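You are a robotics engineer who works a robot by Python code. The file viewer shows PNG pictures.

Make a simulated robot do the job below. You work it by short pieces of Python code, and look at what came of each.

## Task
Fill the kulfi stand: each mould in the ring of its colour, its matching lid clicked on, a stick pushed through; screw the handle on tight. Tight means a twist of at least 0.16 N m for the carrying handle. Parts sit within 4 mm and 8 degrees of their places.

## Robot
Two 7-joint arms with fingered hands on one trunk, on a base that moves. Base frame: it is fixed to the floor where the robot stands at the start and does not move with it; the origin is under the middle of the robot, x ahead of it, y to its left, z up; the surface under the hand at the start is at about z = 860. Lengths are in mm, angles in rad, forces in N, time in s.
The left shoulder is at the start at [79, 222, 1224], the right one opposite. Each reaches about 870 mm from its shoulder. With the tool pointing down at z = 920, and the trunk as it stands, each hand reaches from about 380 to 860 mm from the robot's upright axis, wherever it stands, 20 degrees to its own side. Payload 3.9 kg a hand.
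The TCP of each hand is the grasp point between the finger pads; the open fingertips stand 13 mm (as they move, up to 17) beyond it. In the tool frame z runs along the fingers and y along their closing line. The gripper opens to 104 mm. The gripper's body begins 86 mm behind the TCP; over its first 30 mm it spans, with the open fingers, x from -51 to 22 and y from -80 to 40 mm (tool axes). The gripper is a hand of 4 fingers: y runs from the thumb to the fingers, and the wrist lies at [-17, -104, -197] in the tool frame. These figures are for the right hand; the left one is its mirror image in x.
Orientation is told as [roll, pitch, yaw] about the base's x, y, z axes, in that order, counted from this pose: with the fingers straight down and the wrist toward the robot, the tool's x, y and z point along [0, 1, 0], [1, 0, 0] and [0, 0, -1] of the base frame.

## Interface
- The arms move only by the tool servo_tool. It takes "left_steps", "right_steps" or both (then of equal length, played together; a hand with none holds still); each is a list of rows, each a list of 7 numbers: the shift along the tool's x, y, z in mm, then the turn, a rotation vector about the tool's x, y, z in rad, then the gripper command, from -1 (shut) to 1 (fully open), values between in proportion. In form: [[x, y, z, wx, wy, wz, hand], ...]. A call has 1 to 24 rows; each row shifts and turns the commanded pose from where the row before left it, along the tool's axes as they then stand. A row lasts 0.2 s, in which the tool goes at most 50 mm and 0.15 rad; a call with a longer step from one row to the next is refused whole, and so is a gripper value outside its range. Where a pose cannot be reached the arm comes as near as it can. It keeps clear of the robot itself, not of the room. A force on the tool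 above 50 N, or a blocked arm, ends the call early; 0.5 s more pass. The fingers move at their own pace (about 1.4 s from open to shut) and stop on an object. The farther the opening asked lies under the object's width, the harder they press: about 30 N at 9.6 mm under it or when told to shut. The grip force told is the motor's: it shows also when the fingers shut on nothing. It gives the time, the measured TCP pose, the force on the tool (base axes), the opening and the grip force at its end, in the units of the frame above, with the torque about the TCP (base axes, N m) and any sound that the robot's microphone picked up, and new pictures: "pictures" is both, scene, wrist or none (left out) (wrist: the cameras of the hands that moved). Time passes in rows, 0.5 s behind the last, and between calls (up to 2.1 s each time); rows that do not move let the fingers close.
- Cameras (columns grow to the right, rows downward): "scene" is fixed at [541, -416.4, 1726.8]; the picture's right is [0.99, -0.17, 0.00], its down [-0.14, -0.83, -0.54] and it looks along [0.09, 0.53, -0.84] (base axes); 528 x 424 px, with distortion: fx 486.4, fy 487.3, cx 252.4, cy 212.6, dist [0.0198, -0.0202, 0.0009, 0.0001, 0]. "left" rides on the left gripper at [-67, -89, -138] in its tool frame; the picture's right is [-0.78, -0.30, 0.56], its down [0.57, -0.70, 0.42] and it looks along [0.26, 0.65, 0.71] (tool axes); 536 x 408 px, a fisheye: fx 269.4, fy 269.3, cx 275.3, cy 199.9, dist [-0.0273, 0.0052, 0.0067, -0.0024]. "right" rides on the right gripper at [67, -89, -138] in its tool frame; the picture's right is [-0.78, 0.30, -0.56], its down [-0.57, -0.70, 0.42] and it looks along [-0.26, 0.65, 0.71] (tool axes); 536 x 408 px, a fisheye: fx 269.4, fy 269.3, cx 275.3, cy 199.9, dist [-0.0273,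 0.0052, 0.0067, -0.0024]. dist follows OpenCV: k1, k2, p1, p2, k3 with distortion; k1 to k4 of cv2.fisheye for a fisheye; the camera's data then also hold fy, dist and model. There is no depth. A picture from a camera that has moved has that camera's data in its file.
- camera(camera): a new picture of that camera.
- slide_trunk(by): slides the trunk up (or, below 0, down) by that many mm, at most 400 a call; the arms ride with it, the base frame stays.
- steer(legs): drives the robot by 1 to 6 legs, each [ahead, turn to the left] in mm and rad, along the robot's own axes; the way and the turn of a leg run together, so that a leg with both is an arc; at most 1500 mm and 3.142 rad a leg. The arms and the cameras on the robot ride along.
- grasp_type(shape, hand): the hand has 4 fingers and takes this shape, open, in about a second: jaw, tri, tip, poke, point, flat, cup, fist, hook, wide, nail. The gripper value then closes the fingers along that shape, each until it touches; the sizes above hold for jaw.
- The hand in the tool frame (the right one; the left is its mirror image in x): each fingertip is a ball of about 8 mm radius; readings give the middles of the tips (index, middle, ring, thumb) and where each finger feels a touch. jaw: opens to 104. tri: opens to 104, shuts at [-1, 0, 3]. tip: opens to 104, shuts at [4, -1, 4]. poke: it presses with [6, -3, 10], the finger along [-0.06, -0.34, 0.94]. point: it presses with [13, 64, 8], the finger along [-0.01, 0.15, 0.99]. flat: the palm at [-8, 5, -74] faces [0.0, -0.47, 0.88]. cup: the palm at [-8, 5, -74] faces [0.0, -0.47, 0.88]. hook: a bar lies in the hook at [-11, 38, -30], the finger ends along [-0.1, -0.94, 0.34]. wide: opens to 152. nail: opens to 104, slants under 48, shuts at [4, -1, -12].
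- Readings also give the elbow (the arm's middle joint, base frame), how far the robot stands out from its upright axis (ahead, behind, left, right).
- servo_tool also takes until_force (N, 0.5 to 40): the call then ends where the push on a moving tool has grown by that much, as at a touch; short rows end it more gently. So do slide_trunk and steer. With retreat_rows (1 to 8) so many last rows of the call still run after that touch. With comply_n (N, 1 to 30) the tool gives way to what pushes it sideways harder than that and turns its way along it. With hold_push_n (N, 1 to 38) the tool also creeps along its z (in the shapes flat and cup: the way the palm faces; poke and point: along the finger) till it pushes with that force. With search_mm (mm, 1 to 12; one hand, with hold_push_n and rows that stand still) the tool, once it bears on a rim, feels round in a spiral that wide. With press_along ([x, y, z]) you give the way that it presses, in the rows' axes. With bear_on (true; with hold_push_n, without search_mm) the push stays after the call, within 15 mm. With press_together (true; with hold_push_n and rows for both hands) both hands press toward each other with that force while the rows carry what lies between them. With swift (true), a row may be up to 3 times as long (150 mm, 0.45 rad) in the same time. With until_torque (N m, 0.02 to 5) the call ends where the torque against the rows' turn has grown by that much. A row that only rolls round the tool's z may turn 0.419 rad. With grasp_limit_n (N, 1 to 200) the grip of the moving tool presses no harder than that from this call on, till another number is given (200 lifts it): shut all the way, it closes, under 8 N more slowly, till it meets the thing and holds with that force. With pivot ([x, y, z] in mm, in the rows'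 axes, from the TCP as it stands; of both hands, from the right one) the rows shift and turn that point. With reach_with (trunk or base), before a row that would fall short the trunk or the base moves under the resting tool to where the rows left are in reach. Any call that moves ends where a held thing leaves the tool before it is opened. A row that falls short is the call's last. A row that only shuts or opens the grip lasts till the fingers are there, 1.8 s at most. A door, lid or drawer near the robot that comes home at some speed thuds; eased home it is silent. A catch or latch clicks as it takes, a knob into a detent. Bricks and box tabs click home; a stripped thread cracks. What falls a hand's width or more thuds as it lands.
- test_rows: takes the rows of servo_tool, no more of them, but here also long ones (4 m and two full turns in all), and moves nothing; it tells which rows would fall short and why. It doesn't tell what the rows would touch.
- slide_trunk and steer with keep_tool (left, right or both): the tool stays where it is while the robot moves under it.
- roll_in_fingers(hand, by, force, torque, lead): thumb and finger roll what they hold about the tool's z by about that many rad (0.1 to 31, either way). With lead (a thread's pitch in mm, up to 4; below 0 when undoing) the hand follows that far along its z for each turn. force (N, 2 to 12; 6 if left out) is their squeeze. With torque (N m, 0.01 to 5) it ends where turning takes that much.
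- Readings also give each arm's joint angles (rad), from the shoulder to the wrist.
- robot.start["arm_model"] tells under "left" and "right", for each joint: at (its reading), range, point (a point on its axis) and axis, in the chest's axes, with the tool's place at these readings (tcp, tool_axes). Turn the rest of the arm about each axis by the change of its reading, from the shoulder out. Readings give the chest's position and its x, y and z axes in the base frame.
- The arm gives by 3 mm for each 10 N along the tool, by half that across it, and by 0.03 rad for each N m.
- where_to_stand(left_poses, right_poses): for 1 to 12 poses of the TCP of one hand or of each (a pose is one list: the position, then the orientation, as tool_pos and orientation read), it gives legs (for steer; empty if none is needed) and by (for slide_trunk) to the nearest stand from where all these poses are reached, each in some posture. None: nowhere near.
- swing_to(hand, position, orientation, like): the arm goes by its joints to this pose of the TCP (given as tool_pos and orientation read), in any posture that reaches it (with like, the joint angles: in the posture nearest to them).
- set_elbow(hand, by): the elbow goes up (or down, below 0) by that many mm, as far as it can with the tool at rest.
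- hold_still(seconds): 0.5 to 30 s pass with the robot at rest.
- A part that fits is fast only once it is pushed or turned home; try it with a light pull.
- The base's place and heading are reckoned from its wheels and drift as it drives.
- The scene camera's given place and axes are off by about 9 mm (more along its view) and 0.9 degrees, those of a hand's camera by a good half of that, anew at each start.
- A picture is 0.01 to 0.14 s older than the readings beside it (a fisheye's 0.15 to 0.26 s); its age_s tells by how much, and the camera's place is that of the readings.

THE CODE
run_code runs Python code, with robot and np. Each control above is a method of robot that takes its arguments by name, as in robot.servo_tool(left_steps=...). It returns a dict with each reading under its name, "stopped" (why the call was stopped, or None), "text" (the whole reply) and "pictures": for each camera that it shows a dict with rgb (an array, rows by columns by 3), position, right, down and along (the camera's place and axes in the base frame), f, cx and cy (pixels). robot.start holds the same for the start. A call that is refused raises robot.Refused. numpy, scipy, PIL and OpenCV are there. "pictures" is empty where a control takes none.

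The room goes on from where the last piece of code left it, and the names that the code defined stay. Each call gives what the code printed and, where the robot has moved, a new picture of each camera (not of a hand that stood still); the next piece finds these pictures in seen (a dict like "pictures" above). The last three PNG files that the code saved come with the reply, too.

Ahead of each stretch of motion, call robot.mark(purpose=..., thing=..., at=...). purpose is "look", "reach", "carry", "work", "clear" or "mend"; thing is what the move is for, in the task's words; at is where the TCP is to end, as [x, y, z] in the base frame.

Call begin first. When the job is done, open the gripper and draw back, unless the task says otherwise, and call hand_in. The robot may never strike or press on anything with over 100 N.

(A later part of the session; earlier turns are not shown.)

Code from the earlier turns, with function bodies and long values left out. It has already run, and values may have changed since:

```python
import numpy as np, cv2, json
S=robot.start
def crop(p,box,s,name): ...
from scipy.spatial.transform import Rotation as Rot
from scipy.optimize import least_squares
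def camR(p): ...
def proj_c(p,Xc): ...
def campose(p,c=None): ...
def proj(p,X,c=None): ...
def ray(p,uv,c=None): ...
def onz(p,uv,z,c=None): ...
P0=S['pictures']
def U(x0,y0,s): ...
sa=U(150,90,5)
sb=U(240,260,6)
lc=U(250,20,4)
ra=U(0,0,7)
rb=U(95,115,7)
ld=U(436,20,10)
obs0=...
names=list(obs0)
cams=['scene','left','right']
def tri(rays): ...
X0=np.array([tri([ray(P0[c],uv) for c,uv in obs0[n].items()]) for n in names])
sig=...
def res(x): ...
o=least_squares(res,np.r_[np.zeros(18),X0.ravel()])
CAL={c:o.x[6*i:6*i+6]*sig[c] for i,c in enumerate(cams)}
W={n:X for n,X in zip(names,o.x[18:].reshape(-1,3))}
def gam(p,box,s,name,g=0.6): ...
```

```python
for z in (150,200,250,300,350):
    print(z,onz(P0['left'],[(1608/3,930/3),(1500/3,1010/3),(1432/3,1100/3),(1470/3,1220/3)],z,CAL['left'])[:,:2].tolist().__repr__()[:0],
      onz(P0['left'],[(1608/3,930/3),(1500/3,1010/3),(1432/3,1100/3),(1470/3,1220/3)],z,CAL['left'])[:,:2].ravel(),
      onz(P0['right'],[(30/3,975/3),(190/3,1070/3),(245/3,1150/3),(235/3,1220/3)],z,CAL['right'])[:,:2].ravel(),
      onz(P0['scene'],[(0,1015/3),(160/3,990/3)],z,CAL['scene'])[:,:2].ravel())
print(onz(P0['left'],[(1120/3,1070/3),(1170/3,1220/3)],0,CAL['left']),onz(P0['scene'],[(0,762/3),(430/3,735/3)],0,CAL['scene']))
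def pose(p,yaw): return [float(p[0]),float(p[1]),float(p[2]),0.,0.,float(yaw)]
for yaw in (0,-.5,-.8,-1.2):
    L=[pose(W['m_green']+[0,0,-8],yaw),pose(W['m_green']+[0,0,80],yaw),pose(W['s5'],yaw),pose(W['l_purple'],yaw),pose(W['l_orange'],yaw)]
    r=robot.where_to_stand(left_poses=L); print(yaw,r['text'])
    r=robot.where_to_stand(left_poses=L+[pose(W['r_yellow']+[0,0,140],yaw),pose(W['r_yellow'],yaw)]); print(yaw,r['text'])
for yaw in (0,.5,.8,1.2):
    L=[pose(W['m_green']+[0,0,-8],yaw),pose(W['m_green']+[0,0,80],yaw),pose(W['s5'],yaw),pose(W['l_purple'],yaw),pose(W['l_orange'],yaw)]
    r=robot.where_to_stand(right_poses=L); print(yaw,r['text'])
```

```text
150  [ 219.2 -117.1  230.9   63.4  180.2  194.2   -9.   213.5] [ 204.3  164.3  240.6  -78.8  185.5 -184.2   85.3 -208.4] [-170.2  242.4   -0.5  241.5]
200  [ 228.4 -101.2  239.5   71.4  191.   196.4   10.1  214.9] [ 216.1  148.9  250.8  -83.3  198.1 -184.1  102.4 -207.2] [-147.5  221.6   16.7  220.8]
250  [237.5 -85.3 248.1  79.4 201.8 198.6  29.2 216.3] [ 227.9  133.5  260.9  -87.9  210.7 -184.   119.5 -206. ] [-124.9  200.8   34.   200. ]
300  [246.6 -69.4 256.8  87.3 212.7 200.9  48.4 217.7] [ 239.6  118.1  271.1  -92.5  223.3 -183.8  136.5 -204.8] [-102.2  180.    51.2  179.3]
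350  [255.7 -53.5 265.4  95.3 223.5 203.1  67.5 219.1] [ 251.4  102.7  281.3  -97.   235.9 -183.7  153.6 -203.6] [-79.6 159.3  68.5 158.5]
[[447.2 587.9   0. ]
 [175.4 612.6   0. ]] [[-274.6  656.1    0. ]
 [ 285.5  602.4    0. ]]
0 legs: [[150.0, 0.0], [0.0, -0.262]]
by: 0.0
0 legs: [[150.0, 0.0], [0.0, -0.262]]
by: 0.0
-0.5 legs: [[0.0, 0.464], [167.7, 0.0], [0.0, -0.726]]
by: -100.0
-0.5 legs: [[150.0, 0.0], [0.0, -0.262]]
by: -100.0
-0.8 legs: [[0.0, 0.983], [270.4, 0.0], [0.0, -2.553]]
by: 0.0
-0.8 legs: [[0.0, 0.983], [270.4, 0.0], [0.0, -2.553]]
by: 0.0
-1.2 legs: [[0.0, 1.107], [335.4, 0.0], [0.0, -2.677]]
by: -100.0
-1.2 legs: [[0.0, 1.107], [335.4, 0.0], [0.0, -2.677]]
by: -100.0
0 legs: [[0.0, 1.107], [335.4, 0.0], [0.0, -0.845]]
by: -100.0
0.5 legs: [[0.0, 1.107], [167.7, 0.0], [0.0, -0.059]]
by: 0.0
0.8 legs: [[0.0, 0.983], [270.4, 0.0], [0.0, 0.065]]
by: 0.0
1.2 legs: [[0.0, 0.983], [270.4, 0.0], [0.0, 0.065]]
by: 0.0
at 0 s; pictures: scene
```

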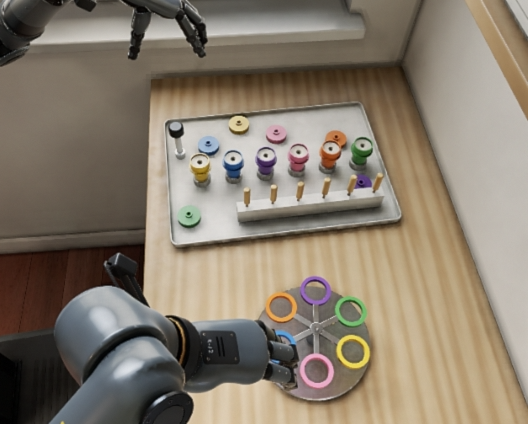

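```python
for z in (950,980,1000,1030,1060,1100):
    print(z,onz(P0['scene'],[(1093/3,88/3),(400/3,120/3),(130/3,132/3)],z,CAL['scene'])[:,:2].ravel(),onz(P0['left'],[(660/3,1224/3),(640/3,1050/3),(608/3,910/3)],z,CAL['left'])[:,:2].ravel())
AM=S['arm_model']
def rv(a,t):
    a=a/np.linalg.norm(a); K=np.array([[0,-a[2],a[1]],[a[2],0,-a[0]],[-a[1],a[0],0]]); return np.eye(3)+np.sin(t)*K+(1-np.cos(t))*K@K
def fk(h,q):
    m=AM[h]; R=np.eye(3); t=np.zeros(3); pts=[]; ax=[]
    for i in range(7):
        p=np.array(m['point'][i]); a=np.array(m['axis'][i]); pts.append(R@p+t); ax.append(R@a)
        Ri=rv(a,q[i]-m['at'][i]); t=t+R@(p-Ri@p); R=R@Ri
    return R@np.array(m['tcp'])+t, R@np.array(m['tool_axes']).T, np.array(pts), np.array(ax)
R0=np.array([[0,1,0],[1,0,0],[0,0,-1.]]).T
def Rof(o): return Rot.from_euler('xyz',o).as_matrix()@R0
for h in ('left','right'):
    p,R,pts,ax=fk(h,S[h+'_joint angles']); print(p+S['chest position'],pts+S['chest position'])
r=robot.test_rows(left_steps=[[-50,150,200,0,0,0,0]]); print(r)
```

```text
950 [1002.   570.1  432.1  620.6  218.   639.6] [432.2 610.3 539.1 588.6 634.3 589.6]
980 [984.2 532.  436.4 580.6 230.6 598.8] [431.8 578.  529.2 558.2 616.1 559.2]
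1000 [972.3 506.6 439.3 553.9 239.  571.6] [431.5 556.5 522.7 538.  603.9 538.9]
1030 [954.4 468.5 443.5 513.9 251.6 530.9] [431.  524.3 512.8 507.7 585.6 508.5]
1060 [936.6 430.5 447.8 473.8 264.2 490.1] [430.6 492.  502.9 477.3 567.3 478. ]
1100 [912.8 379.7 453.5 420.4 281.  435.7] [430.  449.  489.7 436.9 542.9 437.5]
[ 519.1  312.2 1152.2] [[  69.6  152.9 1223.2]
 [  78.2  221.9 1225. ]
 [ 105.9  293.6 1184.8]
 [ 196.8  458.6 1105. ]
 [ 273.4  413.3 1174.6]
 [ 414.7  328.6 1348.9]
 [ 447.8  328.8 1305. ]]
[ 553.9 -244.4 1134.7] [[  69.6 -154.1 1223.2]
 [  86.7 -221.  1231.9]
 [ 112.4 -303.5 1239.5]
 [ 199.6 -486.7 1265.6]
 [ 300.5 -446.7 1297.2]
 [ 449.1 -261.6 1331. ]
 [ 482.3 -261.5 1287.1]]
{'stopped': None, 'text': 'every row is in reach\nleft fingertips at the last pose, as now bent (base frame): [[728.0, 250.0, 948.0], [729.0, 273.0, 947.0], [729.0, 297.0, 951.0], [609.0, 262.0, 950.0]]', 'every row is in reach': '', 'left fingertips at the last pose, as now bent (base frame)': [[728.0, 250.0, 948.0], [729.0, 273.0, 947.0], [729.0, 297.0, 951.0], [609.0, 262.0, 950.0]], 'pictures': {}}
at 0 s; pictures: scene
```

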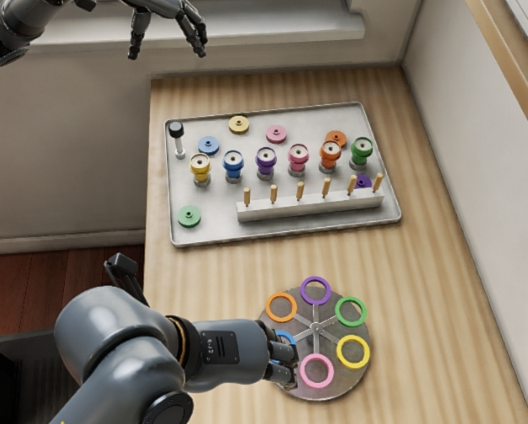

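```python
def ik(h,p,R,q0,it=120,gain=.15):
    rg=np.array(AM[h]['range']); mid=rg.mean(1); hw=(rg[:,1]-rg[:,0])/2; q=np.array(q0,float)
    for k in range(it):
        pp,RR,pts,ax=fk(h,q)
        e=np.r_[(p-pp)/300,Rot.from_matrix(R@RR.T).as_rotvec()]
        J=np.vstack([np.cross(ax,pp-pts).T/300,ax.T])
        Ji=J.T@np.linalg.inv(J@J.T+1e-3*np.eye(6))
        m=np.minimum(q-rg[:,0],rg[:,1]-q); g=-np.sign(q-mid)*np.exp(-m/.25)
        dq=Ji@e+(np.eye(7)-np.linalg.pinv(J)@J)@g*gain*(k<it-10)
        n=np.abs(dq).max(); dq*=min(1,.2/max(n,1e-9)); q=np.clip(q+dq,rg[:,0],rg[:,1])
    pp,RR,pts,ax=fk(h,q)
    return q,np.linalg.norm(p-pp)+300*np.linalg.norm(Rot.from_matrix(R@RR.T).as_rotvec()),np.minimum(q-rg[:,0],rg[:,1]-q),pts
def check(h,base,T,q0=None):
    d,hd,dz=base; Rb=Rot.from_euler('z',hd).as_matrix(); tb=np.array([d,0,1223+dz]); q0=S[h+'_joint angles'] if q0 is None else q0
    for n,p,yaw in T:
        q,e,m,pts=ik(h,Rb.T@(np.array(p)-tb),Rb.T@Rof([0,0,yaw]),q0,it=60)
        print(f'{n:10s} yaw {yaw:5.2f} err {e:5.1f} margin {m.min():.2f} j{m.argmin()+1} q',np.round(q,2).tolist(),'elbow',Rb@pts[3]+tb)
T=[('mg',[898,226,924],-.1),('mg up',[898,226,1040],-.1),('my',[548,237,924],-.1),('my up',[548,237,1040],-.1),('lp',[885,165,875],0),('lo',[865,297,875],0),('lg',[511,144,875],-.3),('lb',[574,328,875],-.7),('ly',[652,378,875],0),('s5',[895,120,950],-.1),('s5up',[895,120,1050],-.1),('h',[509,312,950],-.3),('hup',[509,312,1080],-.3),('ry',[755,-198,935],-.4),('ryup',[755,-198,1080],-.4),('rb',[635,-171,935],-.4),('rbup',[635,-171,1080],-.4)]
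for base in [(120,-.2,0),(130,-.1,0),(100,-.26,0)]:
    print(base); check('left',base,T)
```

```text
(120, -0.2, 0)
mg         yaw -0.10 err   0.0 margin 0.92 j6 q [0.66, 0.79, -0.44, 1.3, 0.69, -1.09, 0.44] elbow [ 457.2  337.7 1083.3]
mg up      yaw -0.10 err   0.0 margin 0.72 j6 q [0.8, 0.92, -0.44, 1.4, 0.83, -1.28, 0.46] elbow [ 474.8  353.1 1133.8]
my         yaw -0.10 err  70.1 margin 0.00 j4 q [-0.57, 0.62, 0.02, 2.51, 0.3, -1.33, 0.49] elbow [ 134.1  387.2 1016.5]
my up      yaw -0.10 err 193.8 margin 0.00 j4 q [-0.46, 0.81, 0.37, 2.51, 0.72, -1.62, 0.64] elbow [ 184.5  432.  1046.7]
lp         yaw  0.00 err   0.0 margin 0.94 j6 q [0.65, 0.69, -0.57, 1.3, 0.5, -1.07, 0.72] elbow [ 455.8  312.4 1061.3]
lo         yaw  0.00 err   0.0 margin 0.98 j6 q [0.45, 0.82, -0.32, 1.36, 0.63, -1.03, 0.45] elbow [ 413.9  364.8 1056.7]
lg         yaw -0.30 err  49.0 margin 0.00 j4 q [-0.55, 0.74, -0.39, 2.51, 0.04, -1.17, 0.61] elbow [ 143.6  403.8 1028. ]
lb         yaw -0.70 err   0.0 margin 0.27 j4 q [-0.52, 0.7, 0.38, 2.24, 1.13, -1.22, -0.48] elbow [ 154.9  411.6 1031.7]
ly         yaw  0.00 err   0.0 margin 0.43 j4 q [-0.37, 0.75, 0.22, 2.09, 0.61, -1.12, 0.32] elbow [ 200.8  413.9 1022.9]
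s5         yaw -0.10 err   0.0 margin 0.83 j6 q [0.8, 0.72, -0.61, 1.34, 0.62, -1.18, 0.66] elbow [ 483.1  303.5 1095.1]
s5up       yaw -0.10 err   0.0 margin 0.68 j6 q [0.95, 0.82, -0.62, 1.42, 0.77, -1.33, 0.66] elbow [ 501.   313.4 1143.5]
h          yaw -0.30 err 107.0 margin 0.00 j4 q [-0.69, 0.41, 0.47, 2.51, 0.8, -1.4, -0.07] elbow [  84.6  349.2 1013.7]
hup        yaw -0.30 err 148.1 margin 0.00 j4 q [-0.71, 0.79, 0.99, 2.51, 1.35, -1.49, 0.23] elbow [ 116.4  439.1 1088. ]
ry         yaw -0.40 err   0.0 margin 0.74 j2 q [1.06, 0.34, -1.08, 1.38, 0.54, -1.23, 1.03] elbow [ 509.3  170.7 1105.3]
ryup       yaw -0.40 err   0.0 margin 0.60 j6 q [1.33, 0.46, -1.04, 1.49, 0.82, -1.4, 1.03] elbow [ 537.4  174.2 1191.3]
rb         yaw -0.40 err   0.0 margin 0.55 j6 q [0.9, 0.48, -1.15, 1.88, 0.41, -1.46, 1.24] elbow [ 492.4  226.2 1075.4]
rbup       yaw -0.40 err   0.0 margin 0.47 j6 q [1.34, 0.67, -1.15, 2.01, 0.87, -1.53, 1.36] elbow [ 538.7  230.4 1210.4]
(130, -0.1, 0)
mg         yaw -0.10 err   0.0 margin 0.94 j6 q [0.77, 0.71, -0.57, 1.24, 0.7, -1.07, 0.45] elbow [ 457.   339.7 1089.9]
mg up      yaw -0.10 err   0.0 margin 0.74 j6 q [0.92, 0.83, -0.55, 1.35, 0.83, -1.27, 0.47] elbow [ 473.5  354.3 1139.4]
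my         yaw -0.10 err  52.0 margin 0.00 j4 q [-0.45, 0.7, -0.11, 2.51, 0.3, -1.34, 0.54] elbow [ 142.3  402.5 1014.2]
my up      yaw -0.10 err 173.5 margin 0.00 j4 q [-0.31, 0.91, 0.21, 2.51, 0.73, -1.61, 0.7] elbow [ 195.   450.7 1054.7]
lp         yaw  0.00 err   0.0 margin 0.96 j6 q [0.75, 0.61, -0.69, 1.24, 0.51, -1.05, 0.73] elbow [ 456.   313.3 1068.3]
lo         yaw  0.00 err   0.0 margin 0.99 j6 q [0.57, 0.76, -0.45, 1.32, 0.62, -1.02, 0.47] elbow [ 414.3  368.  1060.5]
lg         yaw -0.30 err  27.5 margin 0.00 j4 q [-0.42, 0.73, -0.5, 2.51, 0.03, -1.22, 0.59] elbow [ 144.8  400.4 1011.4]
lb         yaw -0.70 err   0.0 margin 0.28 j4 q [-0.43, 0.79, 0.24, 2.23, 1.12, -1.18, -0.43] elbow [ 154.9  430.1 1038. ]
ly         yaw  0.00 err   0.0 margin 0.44 j4 q [-0.26, 0.82, 0.08, 2.07, 0.6, -1.11, 0.37] elbow [ 201.4  429.5 1027.9]
s5         yaw -0.10 err   0.0 margin 0.86 j6 q [0.9, 0.62, -0.72, 1.28, 0.64, -1.15, 0.67] elbow [ 481.8  303.3 1102.7]
s5up       yaw -0.10 err   0.0 margin 0.70 j6 q [1.05, 0.71, -0.71, 1.35, 0.77, -1.31, 0.67] elbow [ 498.3  312.6 1150.1]
h          yaw -0.30 err  99.1 margin 0.00 j4 q [-0.64, 0.55, 0.36, 2.51, 0.78, -1.36, 0.01] elbow [  82.6  376.8 1021.4]
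hup        yaw -0.30 err 143.0 margin 0.00 j4 q [-0.66, 0.93, 0.89, 2.51, 1.34, -1.43, 0.29] elbow [ 112.9  461.2 1106.3]
ry         yaw -0.40 err   0.0 margin 0.63 j2 q [1.15, 0.23, -1.17, 1.3, 0.59, -1.18, 1.04] elbow [ 503.6  168.9 1119. ]
ryup       yaw -0.40 err   0.0 margin 0.65 j6 q [1.41, 0.33, -1.1, 1.41, 0.85, -1.36, 1.02] elbow [ 527.6  173.1 1202.8]
rb         yaw -0.40 err   0.0 margin 0.58 j6 q [0.98, 0.38, -1.22, 1.82, 0.44, -1.43, 1.25] elbow [ 488.9  227.3 1085.2]
rbup       yaw -0.40 err   0.0 margin 0.50 j6 q [1.4, 0.54, -1.19, 1.95, 0.88, -1.5, 1.36] elbow [ 530.2  231.3 1216.5]
(100, -0.26, 0)
mg         yaw -0.10 err   0.0 margin 0.93 j6 q [0.65, 0.82, -0.39, 1.24, 0.71, -1.08, 0.4] elbow [ 453.9  325.5 1086.7]
mg up      yaw -0.10 err   0.0 margin 0.73 j6 q [0.78, 0.95, -0.38, 1.34, 0.83, -1.27, 0.42] elbow [ 470.5  339.9 1135.3]
my         yaw -0.10 err  49.2 margin 0.00 j4 q [-0.58, 0.62, 0.09, 2.51, 0.34, -1.32, 0.5] elbow [ 134.   387.4 1019.3]
my up      yaw -0.10 err 163.8 margin 0.00 j4 q [-0.49, 0.83, 0.44, 2.51, 0.76, -1.58, 0.65] elbow [ 183.4  433.3 1055.8]
lp         yaw  0.00 err   0.0 margin 0.96 j6 q [0.63, 0.72, -0.52, 1.25, 0.52, -1.05, 0.68] elbow [ 451.5  301.4 1064.2]
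lo         yaw  0.00 err   0.0 margin 0.99 j6 q [0.43, 0.84, -0.26, 1.3, 0.64, -1.02, 0.42] elbow [ 412.2  353.1 1059.5]
lg         yaw -0.30 err  37.2 margin 0.00 j4 q [-0.57, 0.75, -0.3, 2.51, 0.08, -1.16, 0.63] elbow [ 144.5  405.9 1033.6]
lb         yaw -0.70 err   0.0 margin 0.31 j4 q [-0.53, 0.67, 0.43, 2.2, 1.14, -1.23, -0.49] elbow [ 155.1  405.3 1029.4]
ly         yaw  0.00 err   0.0 margin 0.47 j4 q [-0.38, 0.72, 0.29, 2.05, 0.62, -1.13, 0.3] elbow [ 200.7  406.1 1021. ]
s5         yaw -0.10 err   0.0 margin 0.85 j6 q [0.78, 0.75, -0.56, 1.3, 0.63, -1.16, 0.62] elbow [ 477.2  291.9 1096.6]
s5up       yaw -0.10 err   0.0 margin 0.69 j6 q [0.92, 0.85, -0.56, 1.37, 0.77, -1.32, 0.63] elbow [ 494.4  301.4 1143.7]
h          yaw -0.30 err  80.2 margin 0.00 j4 q [-0.68, 0.41, 0.53, 2.51, 0.82, -1.4, -0.06] elbow [  86.6  350.8 1013.2]
hup        yaw -0.30 err 119.7 margin 0.00 j4 q [-0.71, 0.78, 1.01, 2.51, 1.33, -1.5, 0.23] elbow [ 120.4  436.8 1086.5]
ry         yaw -0.40 err   0.0 margin 0.78 j6 q [1.03, 0.39, -1.02, 1.37, 0.54, -1.22, 0.99] elbow [ 499.4  165.2 1101.8]
ryup       yaw -0.40 err   0.0 margin 0.60 j6 q [1.29, 0.51, -0.99, 1.48, 0.81, -1.41, 0.99] elbow [ 528.1  168.6 1185.5]
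rb         yaw -0.40 err   0.0 margin 0.55 j6 q [0.85, 0.54, -1.08, 1.88, 0.41, -1.45, 1.21] elbow [ 481.2  223.7 1072. ]
rbup       yaw -0.40 err   0.0 margin 0.47 j6 q [1.28, 0.73, -1.1, 2.01, 0.86, -1.54, 1.33] elbow [ 528.5  228.3 1202.1]
at 0 s; pictures: none, as the robot has not moved
```

```python
T=[('mg',[898,226,924],0),('mg up',[898,226,1030],0),('lp',[885,165,875],0),('s5up',[895,120,1030],-.2),('my',[548,237,924],-.7),('my up',[548,237,1010],-.7),('lg',[511,144,875],-.7),('lgup',[511,144,980],-.7),('h',[509,312,950],-1.),('hup',[509,312,1000],-1.),('ry',[755,-198,935],-.5),('ryup',[755,-198,1070],-.5)]
def check2(h,base,T):
    d,hd,dz=base; Rb=Rot.from_euler('z',hd).as_matrix(); tb=np.array([d,0,1223+dz]); q0=S[h+'_joint angles']; s=''
    for n,p,yaw in T:
        q,e,m,pts=ik(h,Rb.T@(np.array(p)-tb),Rb.T@Rof([0,0,yaw]),q0,it=45)
        s+=f'{n}:{"X%.0f"%e if e>2 else "%.2f(j%d)"%(m.min(),m.argmin()+1)} '
    print(base,s)
for base in [(60,-.15,0),(80,-.1,0),(60,-.26,0),(80,-.15,0),(80,-.15,60),(90,-.15,100),(100,-.15,120),(100,0,60),(120,0,100)]:
    check2('left',base,T)
```

```text
(60, -0.15, 0) mg:0.71(j4) mg up:0.85(j4) lp:0.72(j4) s5up:0.84(j4) my:0.19(j4) my up:0.11(j4) lg:0.11(j4) lgup:X36 h:0.25(j4) hup:0.22(j4) ry:0.58(j2) ryup:0.67(j2) 
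(80, -0.1, 0) mg:0.82(j4) mg up:0.82(j6) lp:0.82(j4) s5up:0.85(j6) my:0.15(j4) my up:0.07(j4) lg:0.09(j4) lgup:X59 h:0.21(j4) hup:0.18(j4) ry:0.55(j2) ryup:0.64(j2) 
(60, -0.26, 0) mg:0.92(j4) mg up:0.79(j6) lp:0.93(j4) s5up:0.81(j6) my:0.14(j4) my up:0.06(j4) lg:0.06(j4) lgup:X84 h:0.21(j4) hup:0.18(j4) ry:0.74(j2) ryup:0.70(j6) 
(80, -0.15, 0) mg:0.92(j4) mg up:0.80(j6) lp:0.92(j4) s5up:0.82(j6) my:0.12(j4) my up:0.04(j4) lg:0.06(j4) lgup:X83 h:0.19(j4) hup:0.16(j4) ry:0.62(j2) ryup:0.71(j2) 
(80, -0.15, 60) mg:0.76(j4) mg up:0.90(j6) lp:0.71(j4) s5up:0.92(j6) my:0.22(j4) my up:0.09(j4) lg:0.20(j4) lgup:X19 h:0.26(j4) hup:0.20(j4) ry:0.56(j2) ryup:0.68(j2) 
(90, -0.15, 100) mg:0.71(j4) mg up:0.95(j6) lp:0.61(j4) s5up:0.98(j6) my:0.28(j4) my up:0.12(j4) lg:0.29(j4) lgup:0.02(j4) h:0.30(j4) hup:0.22(j4) ry:0.52(j2) ryup:0.67(j2) 
(100, -0.15, 120) mg:0.73(j4) mg up:0.97(j6) lp:0.60(j4) s5up:0.98(j2) my:0.30(j4) my up:0.12(j4) lg:0.32(j4) lgup:0.04(j4) h:0.32(j4) hup:0.23(j4) ry:0.51(j2) ryup:0.67(j2) 
(100, 0, 60) mg:0.63(j4) mg up:0.90(j4) lp:0.54(j4) s5up:0.82(j2) my:0.24(j4) my up:0.11(j4) lg:0.23(j4) lgup:0.00(j4) h:0.27(j4) hup:0.21(j4) ry:0.36(j2) ryup:0.50(j2) 
(120, 0, 100) mg:0.71(j4) mg up:0.96(j6) lp:0.57(j4) s5up:0.85(j2) my:0.27(j4) my up:0.10(j4) lg:0.29(j4) lgup:0.03(j4) h:0.28(j4) hup:0.20(j4) ry:0.35(j2) ryup:0.51(j2)
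at 0 s; pictures: none, as the robot has not moved
```

```python
for z in (1200,1300,1350,1400,1450,1500):
    print(z,onz(P0['scene'],[(466,0),(527,120)],z,CAL['scene'])[:,:2].ravel(),onz(P0['right'],[(465,2),(510,65),(534,120)],z,CAL['right'])[:,:2].ravel())
print(onz(P0['right'],[(930/3,1030/3),(885/3,1220/3),(1195/3,975/3),(1320/3,1180/3)],860,CAL['right']))
LAST={'r':S}
LOG=[]
def cur(h): r=LAST['r']; return np.array(r[h+'_tool_pos'],float),Rof(r[h+'_orientation'])
def G(gap): return float(np.clip(gap/52-1,-1,1))
def rows_from(p,R,poses):
    rows=[]
    for p2,R2,g in poses:
        rows.append([*map(float,R.T@(p2-p)),*map(float,Rot.from_matrix(R.T@R2).as_rotvec()),float(g)]); p,R=p2,R2
    return rows
def path(p0,R0_,wps,g0,vmax=45,wmax=.13,blend=30,n=None,ease=True):
    # wps: list of (pos, R or yaw, grip); rounded corners, eased ends
    P=[np.array(p0,float)]; Rs=[R0_]; Gs=[g0]
    for p,o,g in wps:
        P.append(np.array(p,float)); Rs.append(Rof([0,0,o]) if np.isscalar(o) else o); Gs.append(g)
    L=[max(np.linalg.norm(P[i+1]-P[i]),np.linalg.norm(Rot.from_matrix(Rs[i].T@Rs[i+1]).as_rotvec())*vmax/wmax,1e-3) for i in range(len(P)-1)]
    s=np.r_[0,np.cumsum(L)]; V=np.array([Rot.from_matrix(R@Rs[0].T).as_rotvec() for R in Rs]); D=np.c_[np.array(P),V,Gs]
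    def at(u): return np.array([np.interp(u,s,D[:,k]) for k in range(7)])
    def sm(u):
        w=min(blend,u,s[-1]-u); return np.mean([at(u+d) for d in np.linspace(-w,w,11)],0)
    m=n or max(1,int(np.ceil(s[-1]/vmax+(1.6 if ease else 0))))
    w=np.ones(m)
    if ease and m>=3: w[0]=.5; w[-1]=.35
    if ease and m>=5: w[-2]=.75; w[1]=.9
    us=np.cumsum(w)/w.sum()*s[-1]; out=[]
    for u in us:
        d=sm(u); out.append((d[:3],Rot.from_rotvec(d[3:6]).as_matrix()@Rs[0],d[6]))
    return out
GRIP={'left':1.,'right':1.}
def show(r,h='left'):
    keys=['t','stopped']+[h+'_'+k for k in ('tool_pos','orientation','ft_force','ft_torque','finger_gap','grasp_force','fingertips','joint angles')]
    print({k.replace(h+'_',''):r.get(k) for k in keys})
    known=('t:','left_tool','left_ori','left_ft','left_finger_gap','left_grasp','left_shape','left_fingertips','left_joint','left_elbow','right_tool','right_ori','right_ft','right_finger_gap','right_grasp','right_shape','right_fingertips','right_joint','right_elbow','trunk travel','robot x','stands out','chest')
    for l in r['text'].split('\n'):
        if not l.startswith(known): print('   >',l)
def do(r,h='left',quiet=False):
    LAST['r']=r; LOG.append(r)
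    if not quiet: show(r,h)
    return r
def plan(h,wps,**k):
    p,R=cur(h); return rows_from(p,R,path(p,R,wps,GRIP[h],**k))
def servo(h,rows,quiet=False,**k):
    r=robot.servo_tool(**{h+'_steps':rows},**k); GRIP[h]=rows[-1][6]; return do(r,h,quiet)
def go(h,wps,pk={},**k): return servo(h,plan(h,wps,**pk),**k)
def snap(c):
    r=robot.camera(camera=c); return r['pictures'][c]
r=robot.camera(camera='left'); print(r['text'],r.keys())
```

```text
1200 [1056.7  302.6 1027.5   13.6] [ 180.9 -107.7  196.6  -32.3  190.1   49.5]
1300 [958.4 166.2 934.8 -67.6] [ 585.4 -211.   579.  -241.7  581.7 -275.1]
1350 [ 909.2   98.   888.4 -108.2] [ 787.6 -262.7  770.2 -346.4  777.4 -437.3]
1400 [ 860.1   29.7  842.  -148.8] [ 989.9 -314.3  961.5 -451.1  973.2 -599.6]
1450 [ 810.9  -38.5  795.7 -189.4] [1192.1 -366.  1152.7 -555.8 1169.  -761.9]
1500 [ 761.8 -106.7  749.3 -230. ] [1394.3 -417.6 1343.9 -660.5 1364.8 -924.2]
[[  594.   -518.2   860. ]
 [  461.3  -528.3   860. ]
 [  738.3  -825.4   860. ]
 [  568.2 -1195.4   860. ]]
taken dict_keys(['stopped', 'text', 'taken', 'pictures'])
at 0 s; pictures: none, as the robot has not moved
```

```python
def avgsnap(c,n=4):
    ps=[snap(c) for _ in range(n)]; p=dict(ps[-1]); p['rgb']=np.mean([q['rgb'] for q in ps],0); return p
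V0={c:avgsnap(c) for c in cams}
robot.mark(purpose='reach',thing='blue mould',at=[620,231,1150])
r=do(robot.steer(legs=[[68,-0.14]])); print(r['text'])
r=do(robot.grasp_type(shape='tri',hand='left'))
V1={c:avgsnap(c) for c in cams}
gam(V1['left'],(0,0,536,408),3,'a.png',.8); gam(V1['right'],(0,0,536,408),3,'b.png',.8)
```

```text
{'t': 1.6, 'stopped': None, 'tool_pos': [629.0, 229.7, 1149.5], 'orientation': [0.0, 0.002, -0.143], 'ft_force': [0.0, 0.8, -0.4], 'ft_torque': [0.01, 0.0, 0.02], 'finger_gap': 103.6, 'grasp_force': 0.1, 'fingertips': [[-11.8, 59.2, 4.0], [11.2, 59.9, 4.3], [35.3, 60.2, -0.2], [-0.1, -60.0, 1.0]], 'joint angles': [0.436, 1.011, 0.086, 2.248, 0.988, -1.808, 0.639]}
t: 1.6
left_tool_pos: [629.0, 229.7, 1149.5]
left_orientation: [0.0, 0.002, -0.143]
left_ft_force: [0.0, 0.8, -0.4]
left_ft_torque: [0.01, 0.0, 0.02]
left_finger_gap: 103.6
left_grasp_force: 0.1
left_shape: jaw
left_fingertips: [[-11.8, 59.2, 4.0], [11.2, 59.9, 4.3], [35.3, 60.2, -0.2], [-0.1, -60.0, 1.0]]
left_joint angles: [0.436, 1.011, 0.086, 2.248, 0.988, -1.808, 0.639]
left_elbow: [332.1, 420.8, 1104.0]
right_tool_pos: [582.6, -326.0, 1131.9]
right_orientation: [-0.001, 0.002, -0.143]
right_ft_force: [-0.2, 0.5, -0.9]
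right_ft_torque: [-0.03, -0.02, -0.01]
right_finger_gap: 103.6
right_grasp_force: 0.0
right_shape: jaw
right_fingertips: [[12.7, 58.8, 2.8], [-11.2, 60.2, 4.6], [-35.3, 59.7, -0.4], [0.5, -59.8, 2.1]]
right_joint angles: [0.983, 1.506, -0.637, 1.883, -1.782, 1.295, -2.487]
right_elbow: [195.8, -510.0, 1266.4]
trunk travel left (down, up): [-675.0, 265.0]
robot x, y, heading: [69.3, -7.1, -0.146]
stands out: [632.0, 241.0, 540.0, 553.0]
chest position: [69.8, -5.1, 1222.6]
chest axes: [[0.9896, -0.1441, -0.0002], [0.1441, 0.9896, -0.0001], [0.0002, 0.0, 1.0]]
{'t': 2.5, 'stopped': None, 'tool_pos': [628.9, 229.3, 1149.7], 'orientation': [0.0, 0.002, -0.145], 'ft_force': [-0.4, -0.9, 0.2], 'ft_torque': [0.0, -0.01, -0.02], 'finger_gap': 103.7, 'grasp_force': 0.1, 'fingertips': [[-11.8, 59.2, 4.0], [11.2, 59.9, 4.3], [30.1, -8.3, -48.9], [-0.1, -60.0, 1.0]], 'joint angles': [0.436, 1.011, 0.086, 2.25, 0.988, -1.806, 0.639]}
at 3 s; pictures: scene, right, left, a.png, b.png
```

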